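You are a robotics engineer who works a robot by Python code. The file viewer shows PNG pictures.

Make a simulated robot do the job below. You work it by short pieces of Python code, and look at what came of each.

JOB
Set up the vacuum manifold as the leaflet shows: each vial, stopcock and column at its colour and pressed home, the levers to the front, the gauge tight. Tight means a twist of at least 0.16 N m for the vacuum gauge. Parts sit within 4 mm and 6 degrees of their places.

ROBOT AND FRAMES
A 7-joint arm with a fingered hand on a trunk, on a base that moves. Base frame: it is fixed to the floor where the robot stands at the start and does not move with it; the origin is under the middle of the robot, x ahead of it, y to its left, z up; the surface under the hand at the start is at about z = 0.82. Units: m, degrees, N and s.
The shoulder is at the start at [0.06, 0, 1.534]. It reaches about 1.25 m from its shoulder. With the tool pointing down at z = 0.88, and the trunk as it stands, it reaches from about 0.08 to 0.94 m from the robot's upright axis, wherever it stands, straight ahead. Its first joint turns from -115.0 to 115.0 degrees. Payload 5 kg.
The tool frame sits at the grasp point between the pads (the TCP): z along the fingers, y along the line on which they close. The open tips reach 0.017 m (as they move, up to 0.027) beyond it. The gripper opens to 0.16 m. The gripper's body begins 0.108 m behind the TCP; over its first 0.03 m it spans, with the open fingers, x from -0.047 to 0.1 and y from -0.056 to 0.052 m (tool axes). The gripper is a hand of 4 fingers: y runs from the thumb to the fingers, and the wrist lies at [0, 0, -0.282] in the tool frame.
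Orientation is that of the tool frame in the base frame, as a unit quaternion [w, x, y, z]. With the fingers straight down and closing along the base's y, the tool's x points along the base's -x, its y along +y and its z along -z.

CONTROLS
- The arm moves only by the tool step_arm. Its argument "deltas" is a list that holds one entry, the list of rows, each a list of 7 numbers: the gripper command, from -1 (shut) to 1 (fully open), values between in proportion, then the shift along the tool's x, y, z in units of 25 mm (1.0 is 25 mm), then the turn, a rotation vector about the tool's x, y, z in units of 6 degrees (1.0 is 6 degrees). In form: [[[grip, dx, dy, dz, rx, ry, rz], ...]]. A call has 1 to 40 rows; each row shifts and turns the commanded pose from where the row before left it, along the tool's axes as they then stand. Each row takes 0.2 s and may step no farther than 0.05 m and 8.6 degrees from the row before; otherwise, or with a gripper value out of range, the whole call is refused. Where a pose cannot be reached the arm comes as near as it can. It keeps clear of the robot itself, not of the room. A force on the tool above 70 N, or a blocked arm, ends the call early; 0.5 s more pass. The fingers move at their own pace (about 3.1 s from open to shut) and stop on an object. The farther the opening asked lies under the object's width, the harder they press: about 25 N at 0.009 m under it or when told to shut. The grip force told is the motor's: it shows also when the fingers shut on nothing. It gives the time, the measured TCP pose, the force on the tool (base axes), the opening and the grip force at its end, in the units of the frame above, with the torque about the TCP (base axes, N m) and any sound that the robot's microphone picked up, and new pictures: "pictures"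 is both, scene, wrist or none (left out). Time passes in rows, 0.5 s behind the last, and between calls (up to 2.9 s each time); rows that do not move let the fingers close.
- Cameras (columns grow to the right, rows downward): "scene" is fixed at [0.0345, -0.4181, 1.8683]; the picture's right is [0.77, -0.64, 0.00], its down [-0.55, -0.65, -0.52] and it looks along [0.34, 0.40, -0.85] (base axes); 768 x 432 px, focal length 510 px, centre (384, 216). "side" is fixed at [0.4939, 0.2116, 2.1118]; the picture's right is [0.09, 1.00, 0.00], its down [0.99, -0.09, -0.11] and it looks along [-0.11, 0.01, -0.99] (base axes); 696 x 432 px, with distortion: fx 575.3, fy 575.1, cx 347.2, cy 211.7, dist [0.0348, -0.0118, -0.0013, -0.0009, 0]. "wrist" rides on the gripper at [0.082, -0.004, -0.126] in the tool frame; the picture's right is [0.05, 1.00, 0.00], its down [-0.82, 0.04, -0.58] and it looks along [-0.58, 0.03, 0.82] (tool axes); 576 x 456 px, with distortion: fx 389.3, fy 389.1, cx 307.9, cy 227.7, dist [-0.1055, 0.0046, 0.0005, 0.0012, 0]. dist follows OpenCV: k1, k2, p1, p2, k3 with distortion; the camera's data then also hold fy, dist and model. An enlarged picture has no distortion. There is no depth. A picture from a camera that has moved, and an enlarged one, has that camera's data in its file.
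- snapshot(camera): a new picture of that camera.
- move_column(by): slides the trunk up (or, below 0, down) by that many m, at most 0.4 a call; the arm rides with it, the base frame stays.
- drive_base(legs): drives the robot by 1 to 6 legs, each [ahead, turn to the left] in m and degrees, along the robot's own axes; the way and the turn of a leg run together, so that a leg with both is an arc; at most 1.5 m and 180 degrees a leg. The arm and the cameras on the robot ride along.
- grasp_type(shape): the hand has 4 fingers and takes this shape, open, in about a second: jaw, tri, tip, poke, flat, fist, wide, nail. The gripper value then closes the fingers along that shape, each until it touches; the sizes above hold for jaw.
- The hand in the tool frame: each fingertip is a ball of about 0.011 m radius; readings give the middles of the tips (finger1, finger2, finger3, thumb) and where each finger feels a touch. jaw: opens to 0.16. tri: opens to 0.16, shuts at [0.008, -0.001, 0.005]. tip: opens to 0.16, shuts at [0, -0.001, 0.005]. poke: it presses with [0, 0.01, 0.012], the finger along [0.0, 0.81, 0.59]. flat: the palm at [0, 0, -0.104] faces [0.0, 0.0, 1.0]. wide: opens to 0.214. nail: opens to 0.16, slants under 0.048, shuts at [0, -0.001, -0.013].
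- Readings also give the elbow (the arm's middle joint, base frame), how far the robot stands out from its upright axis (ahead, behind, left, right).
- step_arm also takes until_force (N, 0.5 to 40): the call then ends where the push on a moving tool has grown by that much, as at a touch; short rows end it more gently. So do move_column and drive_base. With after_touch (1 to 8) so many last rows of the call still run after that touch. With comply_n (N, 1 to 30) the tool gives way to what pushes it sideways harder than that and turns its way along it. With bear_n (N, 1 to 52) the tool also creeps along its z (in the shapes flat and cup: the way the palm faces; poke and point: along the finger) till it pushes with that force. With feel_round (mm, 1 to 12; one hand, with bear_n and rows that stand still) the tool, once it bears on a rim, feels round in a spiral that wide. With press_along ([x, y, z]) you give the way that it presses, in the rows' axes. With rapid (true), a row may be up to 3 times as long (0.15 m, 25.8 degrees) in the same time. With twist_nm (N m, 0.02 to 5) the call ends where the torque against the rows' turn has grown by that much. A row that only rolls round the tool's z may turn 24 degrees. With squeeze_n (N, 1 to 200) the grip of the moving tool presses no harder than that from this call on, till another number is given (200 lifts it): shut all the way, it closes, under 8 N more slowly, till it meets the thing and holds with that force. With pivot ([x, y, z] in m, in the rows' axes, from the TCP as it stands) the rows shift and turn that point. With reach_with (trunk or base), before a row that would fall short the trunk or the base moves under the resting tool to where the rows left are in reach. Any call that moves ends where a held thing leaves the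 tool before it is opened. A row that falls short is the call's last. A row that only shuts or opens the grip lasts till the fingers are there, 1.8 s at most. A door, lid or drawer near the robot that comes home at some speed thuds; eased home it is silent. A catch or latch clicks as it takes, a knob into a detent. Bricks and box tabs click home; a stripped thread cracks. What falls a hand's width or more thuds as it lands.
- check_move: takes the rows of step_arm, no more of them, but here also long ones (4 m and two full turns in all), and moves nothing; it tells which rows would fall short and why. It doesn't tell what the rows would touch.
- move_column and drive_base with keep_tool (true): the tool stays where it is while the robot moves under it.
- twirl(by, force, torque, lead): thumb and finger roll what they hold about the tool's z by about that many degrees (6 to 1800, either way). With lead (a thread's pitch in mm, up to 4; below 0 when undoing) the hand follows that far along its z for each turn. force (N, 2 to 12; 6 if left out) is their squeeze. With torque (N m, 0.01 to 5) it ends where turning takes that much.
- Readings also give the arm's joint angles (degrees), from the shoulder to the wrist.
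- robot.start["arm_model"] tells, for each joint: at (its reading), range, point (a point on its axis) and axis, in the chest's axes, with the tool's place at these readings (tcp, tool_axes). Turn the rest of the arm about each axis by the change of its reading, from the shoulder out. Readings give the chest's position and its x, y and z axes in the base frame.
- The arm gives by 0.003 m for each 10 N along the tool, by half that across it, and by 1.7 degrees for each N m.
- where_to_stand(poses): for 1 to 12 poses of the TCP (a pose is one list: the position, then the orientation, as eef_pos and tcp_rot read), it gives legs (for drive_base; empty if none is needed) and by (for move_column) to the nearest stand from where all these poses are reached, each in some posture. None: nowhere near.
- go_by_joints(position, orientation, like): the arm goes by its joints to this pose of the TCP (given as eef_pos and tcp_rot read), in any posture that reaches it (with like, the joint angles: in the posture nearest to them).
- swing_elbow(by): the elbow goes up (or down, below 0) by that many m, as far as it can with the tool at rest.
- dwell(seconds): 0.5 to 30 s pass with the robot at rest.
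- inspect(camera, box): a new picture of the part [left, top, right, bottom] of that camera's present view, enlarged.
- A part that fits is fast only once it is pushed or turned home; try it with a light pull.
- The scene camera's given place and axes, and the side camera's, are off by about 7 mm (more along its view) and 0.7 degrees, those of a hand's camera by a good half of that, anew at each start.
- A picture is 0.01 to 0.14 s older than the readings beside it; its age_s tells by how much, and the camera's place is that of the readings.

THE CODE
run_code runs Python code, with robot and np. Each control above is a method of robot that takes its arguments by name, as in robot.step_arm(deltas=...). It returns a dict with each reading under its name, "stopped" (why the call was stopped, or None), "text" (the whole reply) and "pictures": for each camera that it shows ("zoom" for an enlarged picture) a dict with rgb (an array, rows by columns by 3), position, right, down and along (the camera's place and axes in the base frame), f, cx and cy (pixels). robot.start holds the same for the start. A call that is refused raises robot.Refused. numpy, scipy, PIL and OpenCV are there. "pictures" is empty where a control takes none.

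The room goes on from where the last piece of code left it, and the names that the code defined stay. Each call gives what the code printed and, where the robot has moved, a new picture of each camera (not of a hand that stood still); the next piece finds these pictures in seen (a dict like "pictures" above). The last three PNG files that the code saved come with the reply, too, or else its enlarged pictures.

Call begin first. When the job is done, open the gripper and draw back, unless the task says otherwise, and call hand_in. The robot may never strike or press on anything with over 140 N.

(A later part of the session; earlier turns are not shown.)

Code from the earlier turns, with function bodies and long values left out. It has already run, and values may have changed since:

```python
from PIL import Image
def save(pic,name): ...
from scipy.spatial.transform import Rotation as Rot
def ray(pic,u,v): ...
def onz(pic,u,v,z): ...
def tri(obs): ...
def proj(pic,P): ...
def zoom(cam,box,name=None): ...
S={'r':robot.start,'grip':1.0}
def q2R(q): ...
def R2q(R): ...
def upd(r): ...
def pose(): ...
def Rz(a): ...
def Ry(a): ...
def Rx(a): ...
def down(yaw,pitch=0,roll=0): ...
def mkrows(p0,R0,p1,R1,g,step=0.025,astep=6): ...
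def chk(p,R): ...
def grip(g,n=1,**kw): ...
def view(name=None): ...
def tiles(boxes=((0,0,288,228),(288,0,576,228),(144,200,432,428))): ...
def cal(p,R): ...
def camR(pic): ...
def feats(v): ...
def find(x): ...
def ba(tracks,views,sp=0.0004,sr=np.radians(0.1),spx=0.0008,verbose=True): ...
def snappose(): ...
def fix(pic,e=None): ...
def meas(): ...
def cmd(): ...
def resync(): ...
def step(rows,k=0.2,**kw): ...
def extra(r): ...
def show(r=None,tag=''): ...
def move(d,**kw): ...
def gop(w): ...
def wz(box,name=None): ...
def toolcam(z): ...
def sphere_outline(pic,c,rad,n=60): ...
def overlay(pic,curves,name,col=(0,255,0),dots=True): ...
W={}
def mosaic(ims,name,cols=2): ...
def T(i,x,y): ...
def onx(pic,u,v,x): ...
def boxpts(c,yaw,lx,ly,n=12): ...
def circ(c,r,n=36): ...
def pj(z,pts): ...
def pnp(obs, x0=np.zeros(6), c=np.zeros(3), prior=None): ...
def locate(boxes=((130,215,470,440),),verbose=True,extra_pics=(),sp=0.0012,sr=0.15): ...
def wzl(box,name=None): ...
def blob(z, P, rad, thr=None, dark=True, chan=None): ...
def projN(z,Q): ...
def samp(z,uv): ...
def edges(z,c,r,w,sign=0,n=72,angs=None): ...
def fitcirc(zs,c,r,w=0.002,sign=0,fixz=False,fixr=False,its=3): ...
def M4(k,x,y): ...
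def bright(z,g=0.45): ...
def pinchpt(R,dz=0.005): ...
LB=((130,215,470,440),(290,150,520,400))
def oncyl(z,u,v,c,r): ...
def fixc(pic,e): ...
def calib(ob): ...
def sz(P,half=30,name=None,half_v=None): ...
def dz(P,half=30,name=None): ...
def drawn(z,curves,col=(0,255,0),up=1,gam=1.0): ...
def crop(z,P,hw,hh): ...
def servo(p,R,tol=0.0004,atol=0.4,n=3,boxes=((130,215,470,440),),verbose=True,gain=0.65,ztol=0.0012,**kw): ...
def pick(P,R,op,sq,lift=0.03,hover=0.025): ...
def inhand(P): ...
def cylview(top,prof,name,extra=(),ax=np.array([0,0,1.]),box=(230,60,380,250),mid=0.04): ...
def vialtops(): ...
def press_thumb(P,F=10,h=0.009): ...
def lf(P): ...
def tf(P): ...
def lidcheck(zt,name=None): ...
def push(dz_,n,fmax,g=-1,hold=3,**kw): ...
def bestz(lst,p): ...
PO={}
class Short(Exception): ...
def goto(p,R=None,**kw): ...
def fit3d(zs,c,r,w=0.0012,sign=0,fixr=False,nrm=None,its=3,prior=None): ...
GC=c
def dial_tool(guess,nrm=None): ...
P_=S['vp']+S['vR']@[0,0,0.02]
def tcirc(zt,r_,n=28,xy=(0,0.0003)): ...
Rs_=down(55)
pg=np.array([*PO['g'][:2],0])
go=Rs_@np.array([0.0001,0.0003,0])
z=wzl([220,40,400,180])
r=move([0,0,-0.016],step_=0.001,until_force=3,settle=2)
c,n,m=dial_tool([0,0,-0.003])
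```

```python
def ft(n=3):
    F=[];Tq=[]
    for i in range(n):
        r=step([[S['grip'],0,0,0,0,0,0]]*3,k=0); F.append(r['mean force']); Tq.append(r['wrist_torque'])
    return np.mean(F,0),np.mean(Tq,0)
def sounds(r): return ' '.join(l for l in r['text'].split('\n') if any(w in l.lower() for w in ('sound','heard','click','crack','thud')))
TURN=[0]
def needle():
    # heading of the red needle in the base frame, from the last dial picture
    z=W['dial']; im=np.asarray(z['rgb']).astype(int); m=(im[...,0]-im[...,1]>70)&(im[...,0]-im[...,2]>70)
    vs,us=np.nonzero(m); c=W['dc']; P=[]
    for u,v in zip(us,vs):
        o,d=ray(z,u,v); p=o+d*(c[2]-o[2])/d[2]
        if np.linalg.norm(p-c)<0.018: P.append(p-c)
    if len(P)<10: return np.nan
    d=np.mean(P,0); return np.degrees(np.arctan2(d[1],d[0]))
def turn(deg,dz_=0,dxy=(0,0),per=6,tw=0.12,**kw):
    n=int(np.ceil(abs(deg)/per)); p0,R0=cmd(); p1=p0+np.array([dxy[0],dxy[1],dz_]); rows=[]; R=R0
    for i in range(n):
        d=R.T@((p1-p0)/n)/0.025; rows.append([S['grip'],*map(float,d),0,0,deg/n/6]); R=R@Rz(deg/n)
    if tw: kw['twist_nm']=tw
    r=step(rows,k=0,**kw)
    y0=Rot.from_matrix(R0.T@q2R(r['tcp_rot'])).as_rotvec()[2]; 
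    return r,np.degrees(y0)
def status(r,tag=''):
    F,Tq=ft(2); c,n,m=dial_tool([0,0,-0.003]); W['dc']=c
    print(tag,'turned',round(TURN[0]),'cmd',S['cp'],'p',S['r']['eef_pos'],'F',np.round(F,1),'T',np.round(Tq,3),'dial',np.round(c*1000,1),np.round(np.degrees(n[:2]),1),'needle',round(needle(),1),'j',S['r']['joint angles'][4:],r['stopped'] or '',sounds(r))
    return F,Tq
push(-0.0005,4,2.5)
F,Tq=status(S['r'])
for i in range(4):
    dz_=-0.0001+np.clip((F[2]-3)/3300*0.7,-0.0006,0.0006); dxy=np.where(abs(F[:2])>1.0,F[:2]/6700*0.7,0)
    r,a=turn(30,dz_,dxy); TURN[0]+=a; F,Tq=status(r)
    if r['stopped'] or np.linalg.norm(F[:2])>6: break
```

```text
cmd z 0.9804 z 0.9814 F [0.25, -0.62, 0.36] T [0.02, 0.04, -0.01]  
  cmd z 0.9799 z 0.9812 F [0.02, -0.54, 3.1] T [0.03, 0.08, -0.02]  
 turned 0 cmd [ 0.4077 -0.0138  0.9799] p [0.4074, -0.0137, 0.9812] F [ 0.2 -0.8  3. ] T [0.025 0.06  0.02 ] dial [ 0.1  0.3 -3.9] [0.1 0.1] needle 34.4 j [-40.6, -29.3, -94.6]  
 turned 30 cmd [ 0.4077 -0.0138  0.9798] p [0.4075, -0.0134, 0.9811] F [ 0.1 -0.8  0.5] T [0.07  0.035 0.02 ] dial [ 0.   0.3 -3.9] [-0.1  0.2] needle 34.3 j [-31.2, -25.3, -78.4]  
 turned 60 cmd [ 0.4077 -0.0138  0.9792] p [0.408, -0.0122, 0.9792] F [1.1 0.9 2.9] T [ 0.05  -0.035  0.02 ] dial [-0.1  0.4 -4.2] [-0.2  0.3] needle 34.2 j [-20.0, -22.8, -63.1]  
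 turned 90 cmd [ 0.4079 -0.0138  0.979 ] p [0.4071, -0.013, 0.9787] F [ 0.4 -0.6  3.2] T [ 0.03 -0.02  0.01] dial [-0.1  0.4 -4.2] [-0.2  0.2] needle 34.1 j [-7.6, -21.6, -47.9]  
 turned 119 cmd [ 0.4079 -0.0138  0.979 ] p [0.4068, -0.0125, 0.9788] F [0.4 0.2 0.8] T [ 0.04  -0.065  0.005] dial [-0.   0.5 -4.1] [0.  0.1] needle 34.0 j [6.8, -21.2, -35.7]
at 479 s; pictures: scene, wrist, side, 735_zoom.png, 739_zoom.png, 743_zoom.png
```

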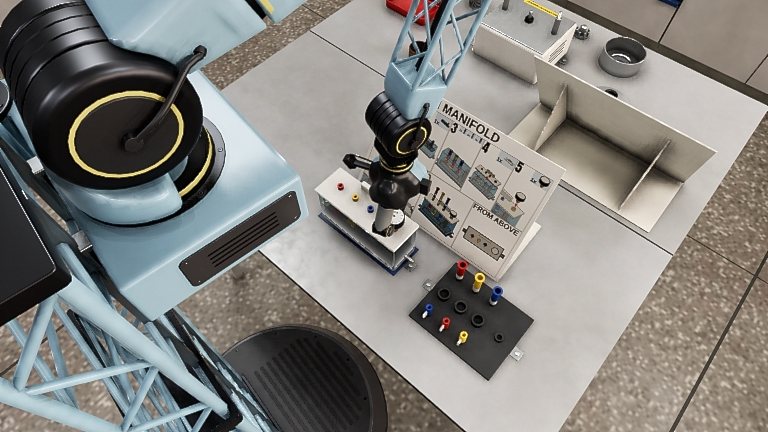

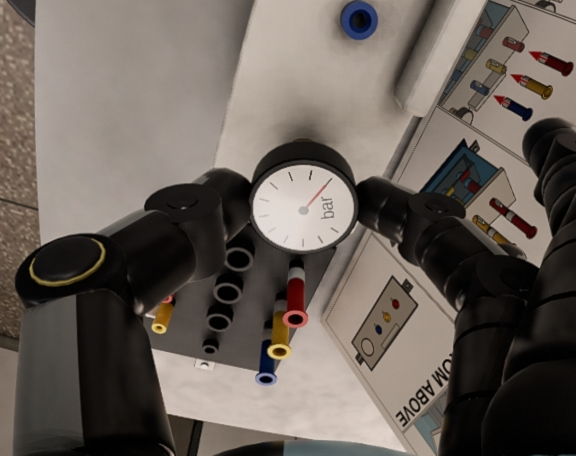

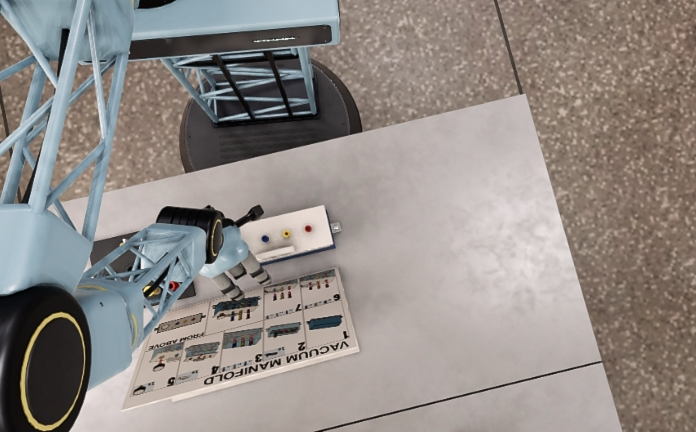

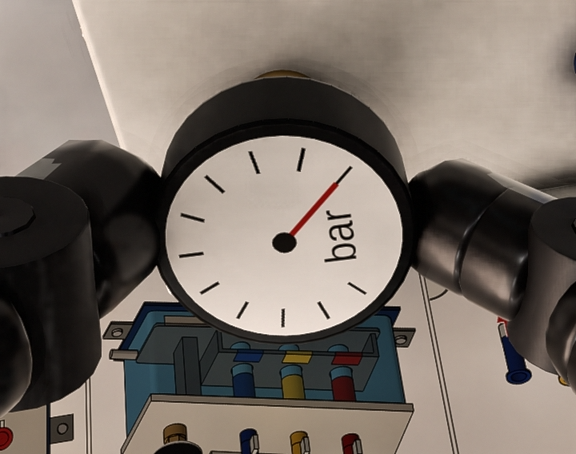

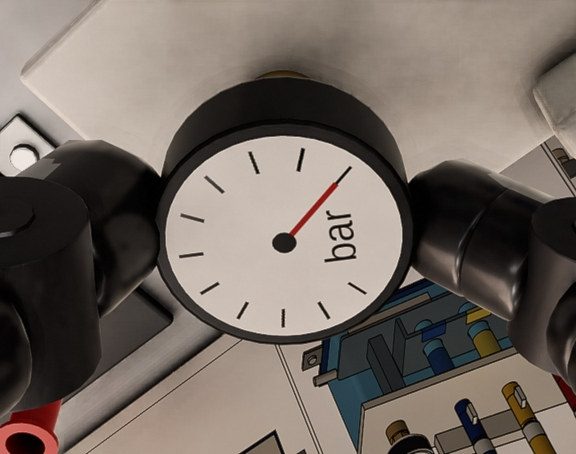

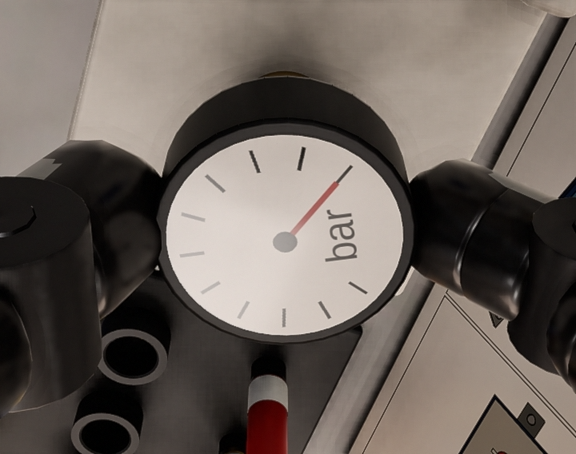

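```python
for i in range(7):
    dz_=-0.0001+np.clip((F[2]-3)/3300*0.7,-0.0006,0.0006); dxy=np.where(abs(F[:2])>1.0,F[:2]/6700*0.7,0)
    r,a=turn(30,dz_,dxy,per=4,tw=0.10); TURN[0]+=a; F,Tq=status(r)
    if r['stopped'] or np.linalg.norm(F[:2])>6 or abs(Tq[2])>0.07 or S['r']['joint angles'][6]>135: break
print(S['r']['text'])
```

```text
turned 149 cmd [ 0.4079 -0.0138  0.9784] p [0.4074, -0.0129, 0.9789] F [0.5 0.2 4.2] T [ 0.   -0.04  0.  ] dial [-0.   0.6 -4.4] [-0.2  0.2] needle 33.2 j [19.1, -23.0, -20.6]  
 turned 179 cmd [ 0.4079 -0.0138  0.9786] p [0.4072, -0.0127, 0.9792] F [-0.2  0.5  3.7] T [0.02 0.01 0.01] dial [-0.1  0.5 -4. ] [-0.2 -0. ] needle 33.8 j [30.5, -25.2, -5.3]  
 turned 208 cmd [ 0.4079 -0.0138  0.9786] p [0.4072, -0.0128, 0.9791] F [0.4 0.5 3.8] T [-0.015  0.02   0.01 ] dial [-0.   0.3 -4. ] [-0.1 -0.3] needle 33.8 j [41.0, -29.8, 9.8]  
 turned 238 cmd [ 0.4079 -0.0138  0.9787] p [0.4072, -0.0124, 0.9789] F [ 0.1 -0.2  3.6] T [0.01  0.    0.025] dial [-0.   0.5 -4.1] [-0.2  0. ] needle 33.6 j [47.8, -36.1, 28.7]  
 turned 268 cmd [ 0.4079 -0.0138  0.9787] p [0.4074, -0.013, 0.9787] F [ 0.3 -0.6  3.7] T [0.03  0.    0.025] dial [ 0.   0.5 -4.3] [-0.1  0. ] needle 33.4 j [52.2, -43.4, 49.0]  
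 turned 297 cmd [ 0.4079 -0.0138  0.9787] p [0.4076, -0.0131, 0.9787] F [-0.3 -0.1  2.9] T [0.005 0.01  0.02 ] dial [ 0.   0.4 -4.2] [-0.  -0.1] needle 33.4 j [53.9, -51.1, 71.3]  
 turned 327 cmd [ 0.4079 -0.0138  0.9786] p [0.4078, -0.0131, 0.9785] F [ 0.2 -0.   3.7] T [0.02  0.015 0.02 ] dial [-0.   0.3 -4.3] [-0.1 -0.1] needle nan j [54.0, -58.6, 94.9]  
time_s: 502.3
eef_pos: [0.4078, -0.0131, 0.9785]
tcp_rot: [0.001, -0.674, 0.738, -0.001]
force: [0.5, 0.1, 4.2]
mean force: [0.17, -0.03, 3.73]
wrist_torque: [0.02, 0.02, 0.03]
opening: 0.0382
finger_force: 11.7
shape: tip
fingertips: [[0.03, 0.0938, 0.0031], [-0.0002, 0.0289, 0.0064], [-0.0301, 0.0941, 0.004], [0.0005, -0.032, 0.0047]]
touch: [-, [0.0003, 0.0219, 0.0066], -, [0.0002, -0.0215, 0.0038]]
joint angles: [55.1, 89.4, 43.7, 134.7, 54.0, -58.6, 94.9]
elbow: [0.37, -0.3905, 1.5192]
joints allow a turn about the tool's z of: [80.0, -360.0]
trunk travel left (down, up): [-0.903, 0.087]
robot x, y, heading: [-0.0012, 0.0001, 0.1]
stands out: [0.492, 0.31, 0.35, 0.483]
chest position: [0.001, 0.0005, 1.5478]
chest axes: [[1.0, 0.0, 0.0], [0.0, 1.0, 0.0001], [0.0, -0.0001, 1.0]]
at 502 s; pictures: scene, wrist, side, 764_zoom.png, 768_zoom.png, 772_zoom.png
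```

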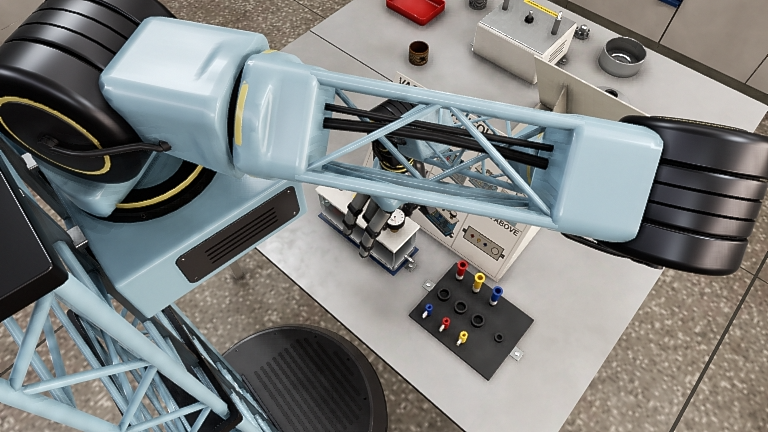

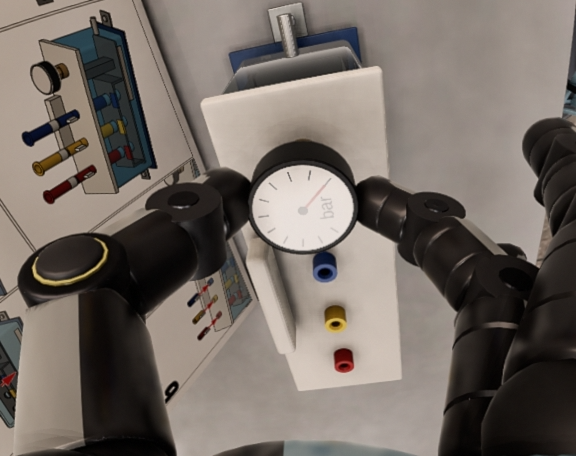

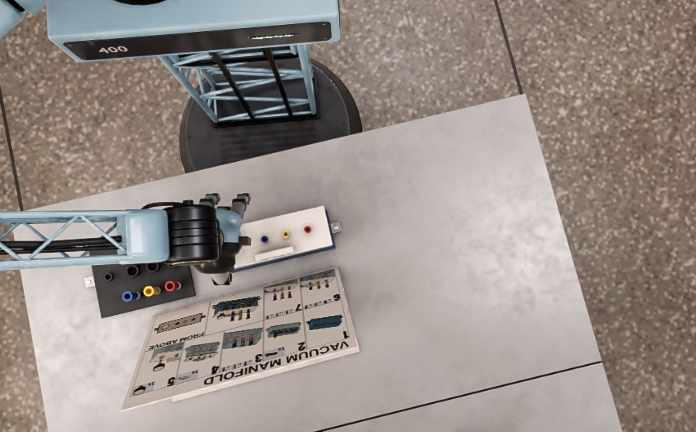

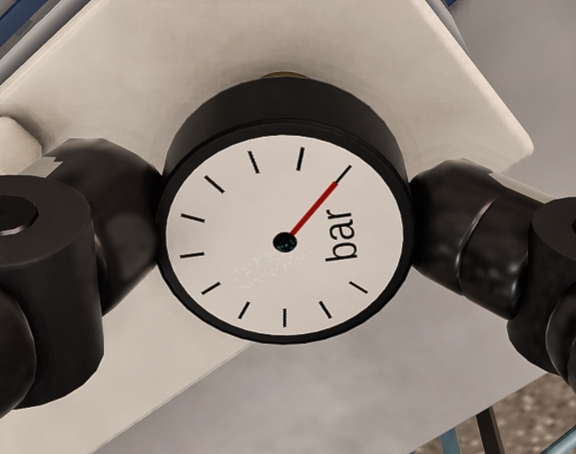

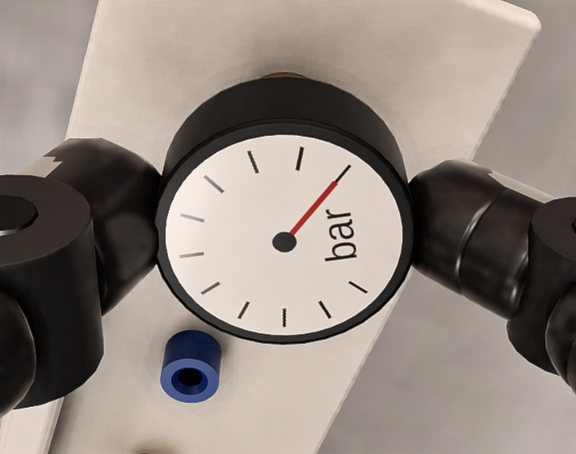

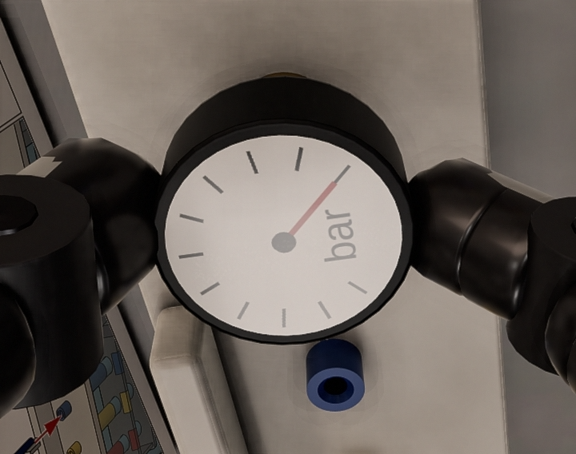

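```python
LBX=((130,215,470,440),(290,150,520,400),(0,0,230,250),(330,0,576,250))
def dial_world():
    locate(boxes=LBX); c,n,m=dial_tool([0,0,-0.003]); W['dc']=c; w=S['vp']+S['vR']@c; a=needle()
    h=S['vR']@np.array([np.cos(np.radians(a)),np.sin(np.radians(a)),0])
    print('dial',np.round(w*1000,2),'tilt',np.round(np.degrees((S['vR']@n)[:2]),2),'needle heading',round(np.degrees(np.arctan2(h[1],h[0])),1)); return w
dial_world()
push(0.0005,3,-0.3)
r=grip(gop(0.056),3); show(r)
def unwind(deg):
    left=deg
    while left>0:
        d=min(left,160); r,a=turn(-d,per=8,tw=None); left-=d; show(r)
        if r['stopped'] or 'out of reach' in r['text']: raise Short('unwind')
move([0,0,0.006],quiet=True)
unwind(327)
grip(S['grip'],3); print(S['r']['joint angles'])
w=dial_world(); save(W['dial'],'a.png'); sz(PO['g']+[0,0,0.02],30,'b.png');
```

```text
locate n 53 inl 37 med 0.58 drot [ 0.01 -0.03 -0.01] tcp [ 0.4083 -0.0132  0.9786] vs cmd [ 0.4  0.5 -0.1]
dial [407.96 -13.21 982.84] tilt [-0.04  0.11] needle heading nan
  cmd z 0.9791 z 0.9787 F [0.14, -0.18, 1.3] T [0.01, 0.01, 0.06]  
  cmd z 0.9796 z 0.9787 F [0.01, 0.25, 1.29] T [0.03, 0.02, 0.03]  
  cmd z 0.9801 z 0.979 F [-0.05, -0.36, -1.95] T [0.01, 0.0, 0.03]  
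 t 507.1 p [0.4076, -0.013, 0.979] ypr [84.7  0.1 -0.1] err [-0.3  0.8 -1.1] F [0.34, -0.36, 0.03] T [-0.02, -0.01, 0.0] op 0.055 ff 0.1 stop None 
 t 512.0 p [0.4083, -0.0116, 0.9848] ypr [-114.9    0.     0. ] err [ 0.4  1.8 -1.1] F [0.0, -0.3, -0.5] T [0.0, -0.03, -0.03] op 0.055 ff 0.0 stop None 
 t 516.5 p [0.4084, -0.0116, 0.9848] ypr [45.2 -0.1  0.2] err [ 0.5  1.8 -1.1] F [0.5, 0.8, -0.3] T [-0.01, 0.02, -0.02] op 0.055 ff 0.0 stop None 
 t 517.1 p [0.4079, -0.0119, 0.9847] ypr [52.1  0.1  0.2] err [-0.   1.5 -1.2] F [-0.1, -0.2, 0.7] T [0.04, -0.04, -0.07] op 0.055 ff 0.0 stop None 
[-20.5, 69.6, -19.5, 135.3, -39.4, -29.6, -93.0]
locate n 124 inl 101 med 0.44 drot [ 0.03 -0.01  0.03] tcp [ 0.4076 -0.0128  0.9853] vs cmd [-0.4  0.6 -0.6]
dial [408.06 -13.17 982.97] tilt [0.02 0.07] needle heading -128.5
at 518 s; pictures: scene, wrist, side, a.png, b.png
```

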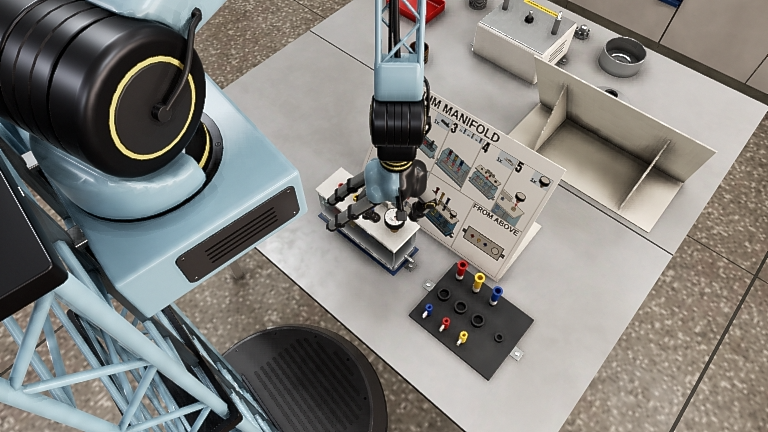

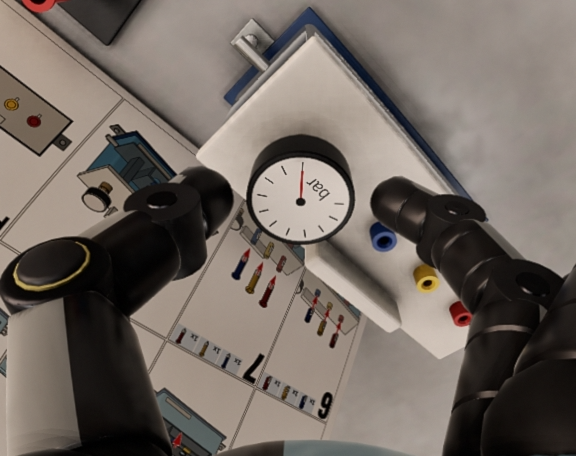

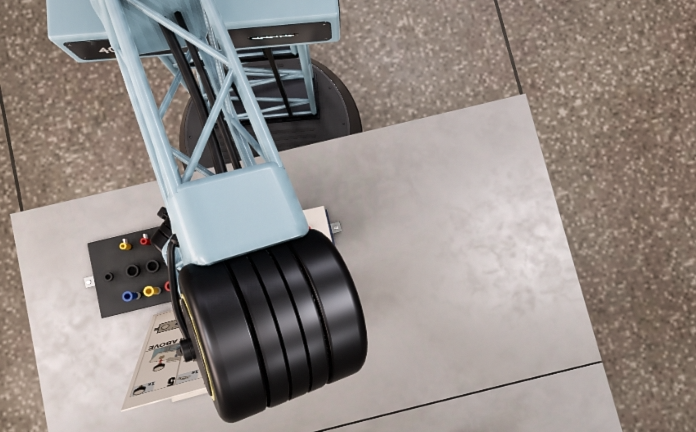

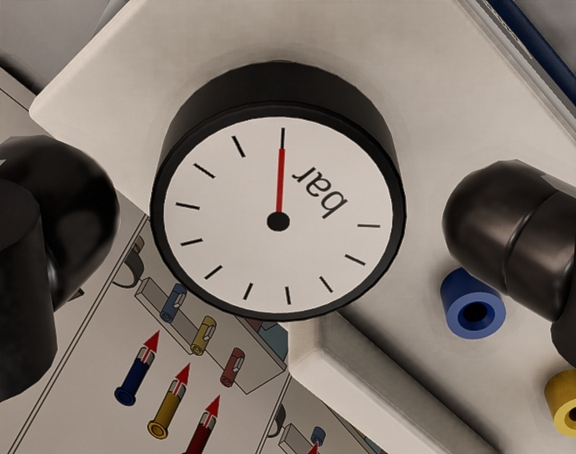

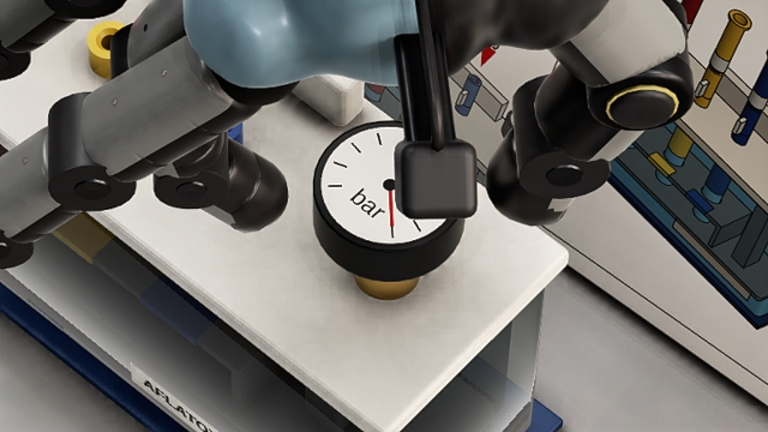

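```python
def regrip(sq=12):
    for i in range(3):
        c,n,m=dial_tool([0,0,0.0]); d=S['cR']@(c-np.array([0,0.0003,-0.0036]))
        print('  regrip off',np.round(d*1000,2),np.round(np.degrees(n[:2]),2))
        if np.linalg.norm(d[:2])<0.0004 and abs(d[2])<0.001: break
        step(mkrows(*cmd(),S['cp']+d*np.array([0.7,0.7,1]),S['cR'],S['grip'],0.003,2)+[[S['grip'],0,0,0,0,0,0]]*2,k=0)
    r=grip(-1,8,squeeze_n=sq); return status(r,'gripped')
def stroke(maxdeg=330,inc=30,tw=0.10,per=4):
    global F,Tq
    done=0
    while done<maxdeg:
        dz_=-0.00125*inc/360+np.clip((F[2]-2)/3300*0.6,-0.0005,0.0005); dxy=np.where(abs(F[:2])>1.0,F[:2]/6700*0.7,0)
        r,a=turn(inc,dz_,dxy,per=per,tw=tw); TURN[0]+=a; done+=inc; F,Tq=status(r)
        if r['stopped'] or 'out of reach' in r['text'] or np.linalg.norm(F[:2])>6 or abs(Tq[2])>0.075: return False,done
        if S['r']['joint angles'][6]>140: break
    return True,done
F,Tq=regrip()
ok,done=stroke(); print(ok,done); dial_world();
```

```text
regrip off [ 0.72 -0.54 -5.94] [-0.07 -0.03]
  regrip off [ 0.47 -0.49 -0.  ] [-0.07  0.01]
  regrip off [ 0.31 -0.45 -0.08] [-0.05 -0.03]
gripped turned 327 cmd [ 0.409  -0.0145  0.9799] p [0.4089, -0.0142, 0.9776] F [-0.   0.5 -0.2] T [-0.01  0.02 -0.01] dial [ 0.4  0.7 -4.1] [-0.1  0. ] needle 0.4 j [-39.3, -29.8, -93.0]  
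 turned 357 cmd [ 0.409  -0.0145  0.9793] p [0.4074, -0.0142, 0.9785] F [1.9 1.8 1.1] T [0.05 0.01 0.04] dial [ 0.2  0.8 -4.2] [-0.1 -0.1] needle 0.1 j [-29.5, -25.7, -76.8]  
 turned 386 cmd [ 0.4092 -0.0143  0.9791] p [0.4076, -0.0145, 0.9784] F [ 0.1 -0.4  0.4] T [0.02  0.015 0.025] dial [ 0.4  0.6 -4.2] [-0.2 -0.1] needle -0.0 j [-18.1, -22.8, -61.6]  
 turned 416 cmd [ 0.4092 -0.0143  0.9787] p [0.4076, -0.0143, 0.9783] F [-0.2  0.2  0.3] T [ 0.035 -0.01  -0.005] dial [ 0.5  0.6 -4.1] [-0.3 -0.2] needle -0.2 j [-4.1, -21.6, -49.1]  
 turned 446 cmd [ 0.4092 -0.0143  0.9783] p [0.4075, -0.0142, 0.9781] F [-0.3 -0.2  0.8] T [ 0.005 -0.03   0.025] dial [ 0.6  0.6 -4.3] [ 0.  -0.1] needle -0.4 j [8.1, -21.5, -34.2]  
 turned 476 cmd [ 0.4092 -0.0143  0.9779] p [0.4074, -0.0144, 0.9781] F [-0.4 -0.3  0.6] T [-0.005  0.02   0.   ] dial [ 0.7  0.6 -4.2] [-0.1  0. ] needle -0.7 j [20.1, -23.2, -19.2]  
 turned 506 cmd [ 0.4092 -0.0143  0.9776] p [0.4071, -0.0142, 0.978] F [-0.4 -0.   0.4] T [-0.01  0.    0.02] dial [ 0.7  0.6 -4.2] [-0. -0.] needle -0.7 j [31.9, -26.5, -5.1]  
 turned 535 cmd [ 0.4092 -0.0143  0.9772] p [0.4064, -0.0133, 0.9772] F [-0.6 -0.2  3.1] T [-0.01   0.025  0.02 ] dial [ 0.8  0.9 -4.6] [0. 0.] needle -1.0 j [40.9, -31.4, 11.9]  
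 turned 565 cmd [ 0.4092 -0.0143  0.9773] p [0.4068, -0.013, 0.977] F [-0.3  1.   3. ] T [0.005 0.    0.005] dial [ 0.9  0.7 -4.7] [0.  0.3] needle -1.2 j [48.0, -38.1, 29.8]  
 turned 595 cmd [ 0.4092 -0.0142  0.9774] p [0.4075, -0.0137, 0.9779] F [1.7 2.7 0.4] T [-0.005  0.02   0.03 ] dial [ 1.   0.4 -4.5] [0.1 0.1] needle -1.4 j [51.6, -45.2, 50.5]  
 turned 625 cmd [ 0.4094 -0.0139  0.977 ] p [0.4077, -0.0133, 0.978] F [1.6 3.3 0.3] T [0.01 0.   0.04] dial [ 0.8  0.4 -4.5] [-0.2  0.4] needle -1.4 j [53.8, -52.8, 72.2]  
 turned 654 cmd [ 0.4095 -0.0135  0.9766] p [0.4092, -0.013, 0.9764] F [1.3 2.3 3.1] T [0.005 0.015 0.015] dial [ 0.9  0.6 -4.8] [-0.2  0.1] needle -1.6 j [54.2, -60.1, 95.6]  
True 330
locate n 72 inl 55 med 0.56 drot [ 0.07 -0.03 -0.07] tcp [ 0.4096 -0.0131  0.977 ] vs cmd [0.1 0.5 0.4]
dial [408.97 -13.87 981.76] tilt [-0.06  0.1 ] needle heading nan
at 560 s; pictures: scene, wrist, side, 851_zoom.png, 852_zoom.png, 853_zoom.png
```

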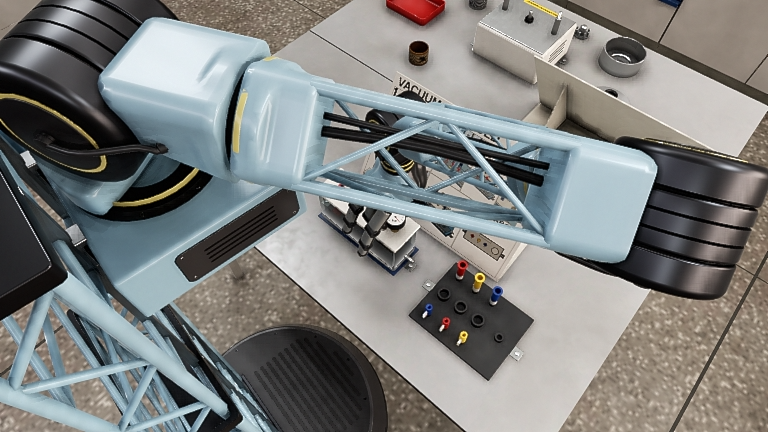

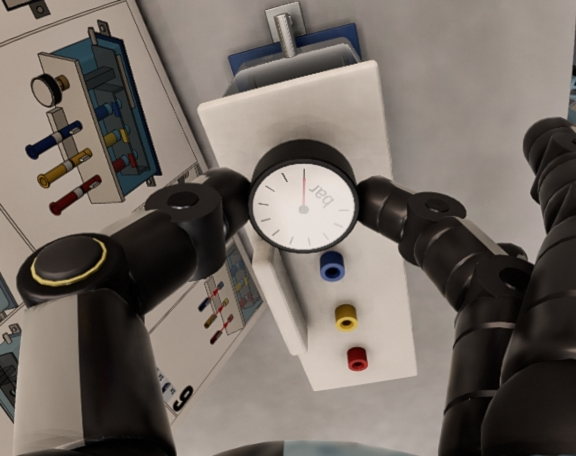

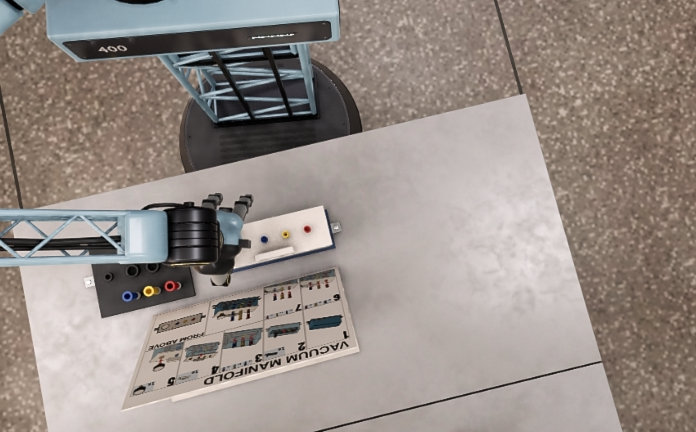

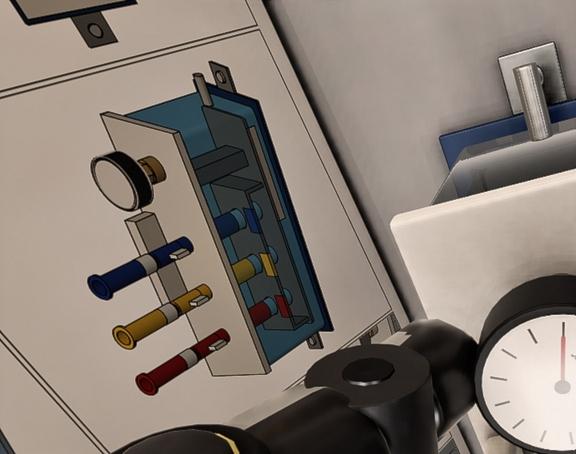

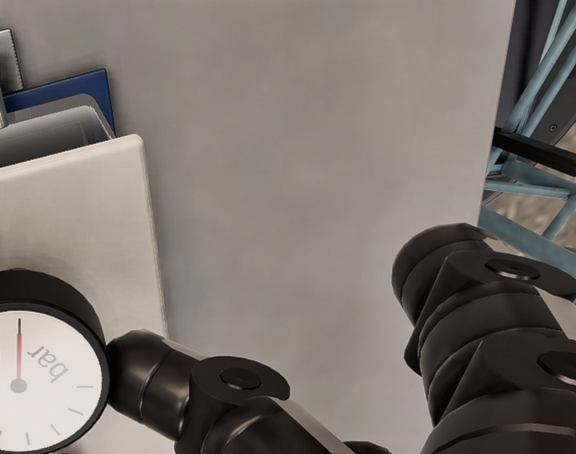

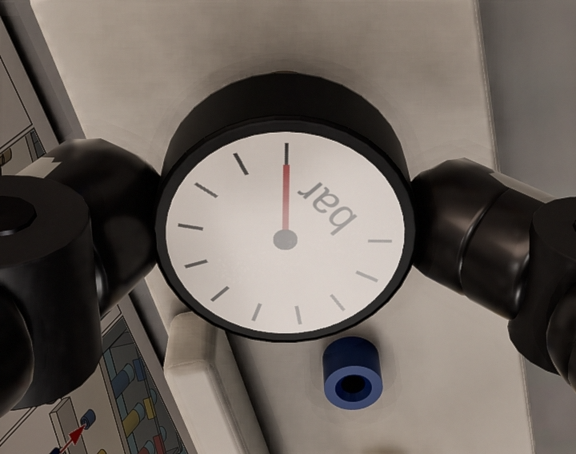

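```python
def rewind(deg):
    r=grip(gop(0.056),3)
    move([0,0,0.006],quiet=True)
    unwind(deg); grip(S['grip'],3)
    return dial_world()
w=rewind(328)
F,Tq=regrip()
ok,done=stroke(inc=20,per=3,tw=0.09); print(ok,done); dial_world();
```

```text
t 567.9 p [0.4077, -0.0133, 0.9808] ypr [-117.7    0.2   -0. ] err [-1.5  0.3 -1.6] F [0.8, -0.7, -0.2] T [-0.05, 0.0, -0.01] op 0.0561 ff 0.1 stop None 
 t 572.3 p [0.4076, -0.0128, 0.9806] ypr [42.2  0.   0.3] err [-1.6  0.8 -1.8] F [0.0, 0.2, 0.2] T [-0.01, 0.01, 0.02] op 0.0561 ff 0.2 stop None 
 t 572.9 p [0.4083, -0.014, 0.9834] ypr [50.1 -0.   0.4] err [-0.9 -0.4  1. ] F [-0.2, -0.1, 0.1] T [-0.02, -0.01, -0.03] op 0.0561 ff 0.0 stop None 
locate n 125 inl 105 med 0.46 drot [ 0.04 -0.   -0.  ] tcp [ 0.4084 -0.0142  0.9826] vs cmd [-0.8 -0.6  0.2]
dial [409.09 -13.7  981.77] tilt [0.04 0.11] needle heading -96.2
  regrip off [ 0.9   0.27 -4.44] [-0.1   0.21]
  regrip off [-0.15  0.44  0.48] [-0.02  0.18]
  regrip off [-0.18  0.33  0.4 ] [-0.12  0.2 ]
gripped turned 654 cmd [ 0.4098 -0.0131  0.9785] p [0.4102, -0.014, 0.9779] F [ 0.2  0.1 -0.3] T [-0.02 -0.02  0.01] dial [-0.2  0.6 -4.4] [-0.2  0.3] needle -34.0 j [-37.7, -28.5, -93.6]  
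 turned 674 cmd [ 0.4098 -0.0131  0.978 ] p [0.4091, -0.0135, 0.9767] F [-0.1 -0.3  0.2] T [0.035 0.01  0.01 ] dial [-0.2  0.4 -4.4] [ 0.1 -0.1] needle -34.1 j [-30.8, -25.8, -83.1]  
 turned 694 cmd [ 0.4098 -0.0131  0.9776] p [0.4076, -0.014, 0.9759] F [-0.2 -0.4  0.5] T [0.01  0.01  0.045] dial [-0.2  0.5 -4.5] [-0.2 -0. ] needle -34.3 j [-23.5, -24.1, -72.8]  
 turned 714 cmd [ 0.4098 -0.0131  0.9773] p [0.4094, -0.0115, 0.9764] F [-0.1 -0.2  0.2] T [0.045 0.    0.035] dial [-0.2  0.4 -4.5] [-0.1 -0.2] needle -34.2 j [-15.5, -22.5, -62.7]  
 turned 734 cmd [ 0.4098 -0.0131  0.9769] p [0.4092, -0.0118, 0.9763] F [-0.6 -0.1  3.7] T [ 0.03  -0.035  0.03 ] dial [-0.2  0.8 -4.5] [-0.2  0.2] needle -34.5 j [-7.5, -22.1, -52.7]  
 turned 753 cmd [ 0.4098 -0.0131  0.9771] p [0.409, -0.0118, 0.9764] F [-0.6 -0.6  1. ] T [ 0.02 -0.03  0.04] dial [-0.2  0.8 -4.4] [-0.1  0.3] needle -34.4 j [1.2, -21.7, -43.9]  
 turned 773 cmd [ 0.4098 -0.0131  0.9768] p [0.408, -0.0133, 0.9757] F [-0.5 -0.1  2.9] T [ 0.015 -0.04   0.04 ] dial [-0.2  0.8 -4.5] [-0.3  0.2] needle nan j [9.6, -22.2, -34.0]  
 turned 793 cmd [ 0.4098 -0.0131  0.9769] p [0.4079, -0.0132, 0.9756] F [ 0.  -0.1  3. ] T [-0.005 -0.095  0.025] dial [-0.2  0.8 -4.5] [0.2 0. ] needle -34.5 j [18.0, -22.8, -24.9]  
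 turned 813 cmd [ 0.4098 -0.0131  0.9771] p [0.4077, -0.013, 0.9757] F [-0.3 -0.1  0.9] T [-0.025 -0.055  0.05 ] dial [-0.2  0.9 -4.3] [0.1 0.2] needle -34.6 j [25.6, -24.9, -14.8]  
 turned 833 cmd [ 0.4098 -0.0131  0.9768] p [0.4078, -0.0129, 0.9756] F [-0.3  0.2  0.5] T [-0.045 -0.02   0.045] dial [-0.2  0.8 -4.3] [0.1 0.2] needle -34.6 j [33.2, -27.3, -4.7]  
 turned 853 cmd [ 0.4098 -0.0131  0.9764] p [0.4076, -0.0134, 0.9754] F [-0.1 -0.2  3.1] T [-0.025 -0.04   0.015] dial [-0.2  0.8 -4.5] [0.2 0.3] needle -34.8 j [39.3, -31.1, 5.6]  
 turned 873 cmd [ 0.4098 -0.0131  0.9766] p [0.4078, -0.0132, 0.9755] F [-0.1 -0.2  0.4] T [-0.03  -0.025 -0.02 ] dial [-0.2  0.8 -4.3] [0.1 0.3] needle -34.8 j [44.4, -34.8, 17.7]  
 turned 893 cmd [ 0.4098 -0.0131  0.9762] p [0.4083, -0.0139, 0.9755] F [0.5 0.5 3.9] T [-0.03 -0.02  0.02] dial [-0.1  0.9 -4.7] [0.1 0.3] needle -34.9 j [48.8, -39.7, 29.9]  
 turned 913 cmd [ 0.4098 -0.0131  0.9765] p [0.4084, -0.014, 0.9754] F [-0.4 -0.2  3.4] T [-0.045  0.045  0.035] dial [-0.2  0.9 -4.8] [-0.1  0.1] needle -34.9 j [51.0, -44.3, 43.7]  
 turned 933 cmd [ 0.4098 -0.0131  0.9767] p [0.4083, -0.0141, 0.9753] F [-0.2 -0.1  2.4] T [0.005 0.015 0.035] dial [-0.2  0.8 -4.7] [-0.1  0.1] needle -34.9 j [53.2, -49.3, 57.8]  
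 turned 953 cmd [ 0.4098 -0.0131  0.9767] p [0.4086, -0.0142, 0.9753] F [-0.4  0.   0.8] T [0.01  0.02  0.015] dial [-0.2  0.7 -4.6] [-0.1  0.1] needle -34.9 j [54.2, -54.3, 73.1]  
 turned 973 cmd [ 0.4098 -0.0131  0.9764] p [0.4084, -0.0135, 0.9754] F [ 0.3 -0.4  1. ] T [-0.005 -0.005  0.015] dial [-0.2  0.5 -4.7] [0.1 0. ] needle nan j [53.5, -59.7, 88.8]  
 turned 993 cmd [ 0.4098 -0.0131  0.9761] p [0.4086, -0.0135, 0.9754] F [-0.4  0.3  0.3] T [0.015 0.02  0.015] dial [-0.2  0.6 -4.7] [-0.   0.1] needle -35.1 j [53.4, -64.6, 103.9]  
True 340
locate n 74 inl 60 med 0.41 drot [ 0.    0.03 -0.02] tcp [ 0.4093 -0.014   0.9758] vs cmd [-0.5 -0.9 -0.3]
dial [408.79 -13.58 980.53] tilt [0.05 0.02] needle heading -74.9
at 632 s; pictures: scene, wrist, side, 945_zoom.png, 946_zoom.png, 947_zoom.png
```

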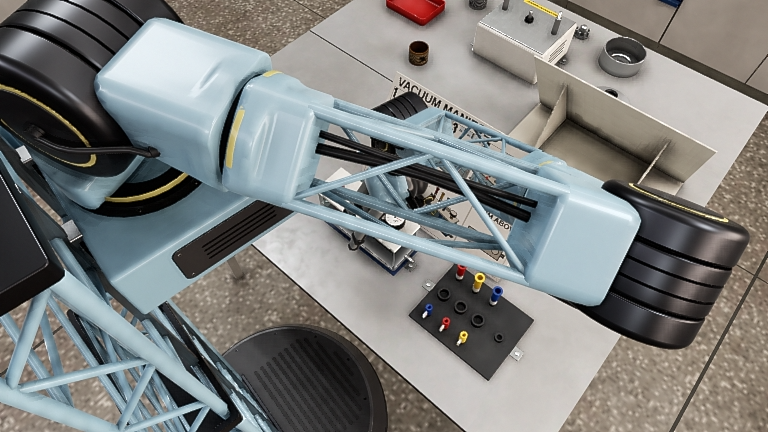

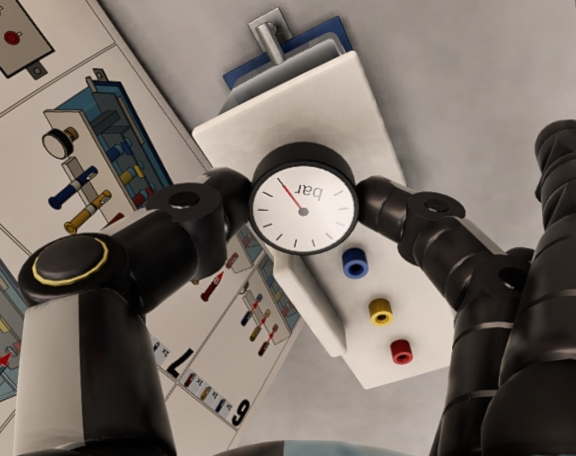

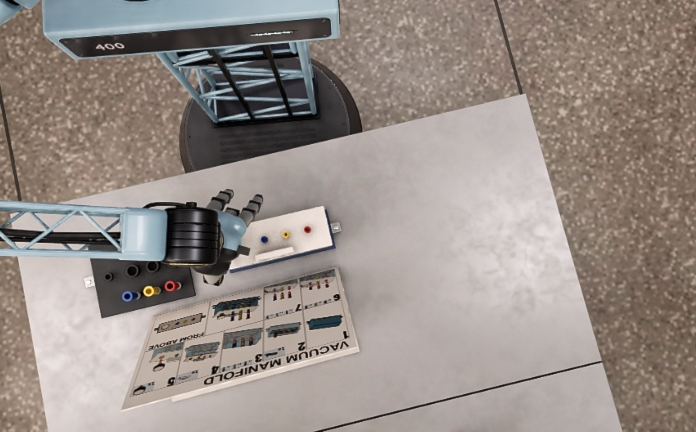

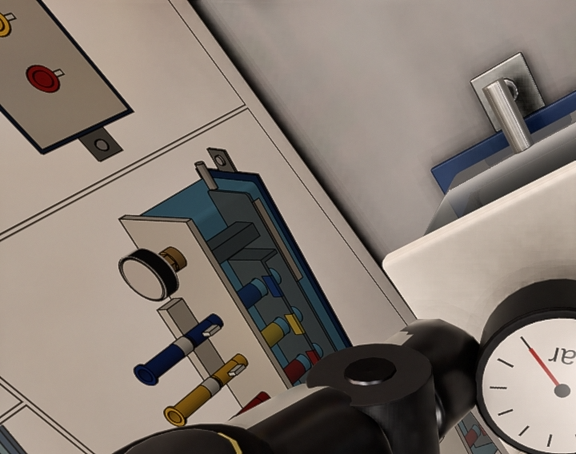

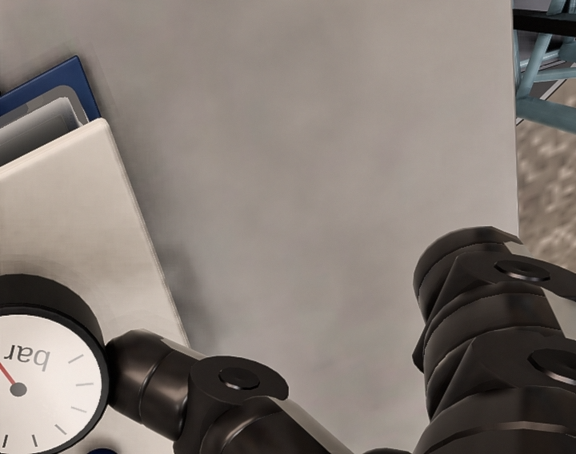

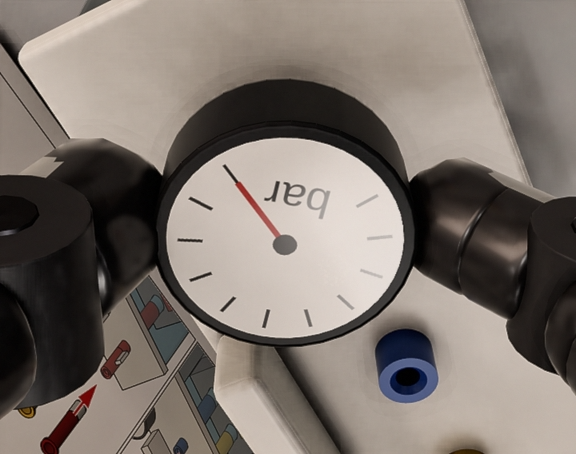

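```python
w=rewind(330)
F,Tq=regrip(15)
ok,done=stroke(maxdeg=200,inc=10,per=2,tw=0.09); print(ok,done); dial_world();
```

```text
t 639.3 p [0.4085, -0.0138, 0.9805] ypr [-130.4    0.3   -0.1] err [-0.9 -0.6 -1.3] F [0.1, -0.8, 0.1] T [0.03, 0.01, 0.0] op 0.0552 ff 0.2 stop None 
 t 643.7 p [0.4097, -0.0134, 0.9813] ypr [29.5 -0.1  0.1] err [ 0.3 -0.2 -0.5] F [-0.9, 0.1, 0.4] T [0.01, -0.03, 0.02] op 0.0552 ff 0.0 stop None 
 t 644.3 p [0.4089, -0.0125, 0.9807] ypr [39.5 -0.2  0.2] err [-0.5  0.7 -1.1] F [-0.8, 0.0, -0.6] T [-0.01, -0.01, 0.01] op 0.0552 ff 0.1 stop None 
locate n 132 inl 124 med 0.32 drot [0.03 0.04 0.04] tcp [ 0.4094 -0.0137  0.9812] vs cmd [-0.1 -0.5 -0.6]
dial [408.8  -13.47 980.57] tilt [0.07 0.12] needle heading -74.9
  regrip off [-0.37 -0.03 -4.19] [-0.33  0.17]
  regrip off [-0.62 -0.3  -0.26] [-0.24  0.09]
  regrip off [-0.01  0.41 -0.24] [-0.27  0.09]
gripped turned 993 cmd [ 0.4087 -0.0131  0.9771] p [0.4069, -0.0125, 0.9762] F [-0.2 -0.4 -0.2] T [0.035 0.005 0.05 ] dial [-0.2  0.1 -4.1] [-0.3  0.1] needle -65.5 j [-33.1, -27.5, -89.3]  
 turned 1003 cmd [ 0.4087 -0.0131  0.9767] p [0.4066, -0.0128, 0.9761] F [-0.  -0.4  0.4] T [ 0.015 -0.03   0.005] dial [-0.2  0.2 -4.3] [-0.1  0.1] needle -65.3 j [-29.8, -26.1, -84.2]  
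 turned 1014 cmd [ 0.4087 -0.0131  0.9763] p [0.4067, -0.0128, 0.9759] F [-0.5 -0.6  3. ] T [0.02  0.03  0.015] dial [-0.2  0.2 -4.3] [-0.1  0.2] needle -65.3 j [-26.1, -25.0, -78.9]  
 turned 1024 cmd [ 0.4087 -0.0131  0.9765] p [0.407, -0.0127, 0.976] F [-0.3 -0.6  0.6] T [0.015 0.    0.03 ] dial [-0.1  0.1 -4.3] [-0.1  0.1] needle -65.3 j [-22.4, -24.1, -73.9]  
 turned 1034 cmd [ 0.4087 -0.0131  0.9762] p [0.407, -0.0127, 0.9757] F [-0.2 -0.7  3.7] T [0.01  0.015 0.025] dial [-0.1  0.1 -4.5] [-0.1  0.1] needle -65.3 j [-18.4, -23.5, -68.9]  
 turned 1044 cmd [ 0.4087 -0.0131  0.9765] p [0.407, -0.0127, 0.9759] F [-0.3 -0.5  0.2] T [ 0.035 -0.005  0.02 ] dial [-0.1  0.1 -4.2] [-0.1  0.1] needle -65.2 j [-14.5, -22.9, -63.9]  
 turned 1054 cmd [ 0.4087 -0.0131  0.9761] p [0.4069, -0.0127, 0.9757] F [ 0.1 -1.2  2.9] T [0.    0.005 0.07 ] dial [-0.1  0.1 -4.4] [-0.1  0.2] needle -65.5 j [-10.5, -22.5, -59.0]  
 turned 1064 cmd [ 0.4087 -0.0133  0.9762] p [0.4079, -0.0136, 0.9758] F [-0.2 -1.   3.3] T [ 0.015 -0.01   0.175] dial [-0.1  0.1 -4.5] [-0.2  0.1] needle -66.2 j [-6.5, -22.3, -54.3]  
False 70
locate n 177 inl 155 med 0.5 drot [ 0.08 -0.04  0.04] tcp [ 0.4082 -0.0135  0.976 ] vs cmd [-0.5 -0.3 -0.3]
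dial [408.34 -13.46 980.4 ] tilt [ 0.17 -0.02] needle heading -143.8
at 670 s; pictures: scene, wrist, side, 1000_zoom.png, 1001_zoom.png, 1002_zoom.png
```

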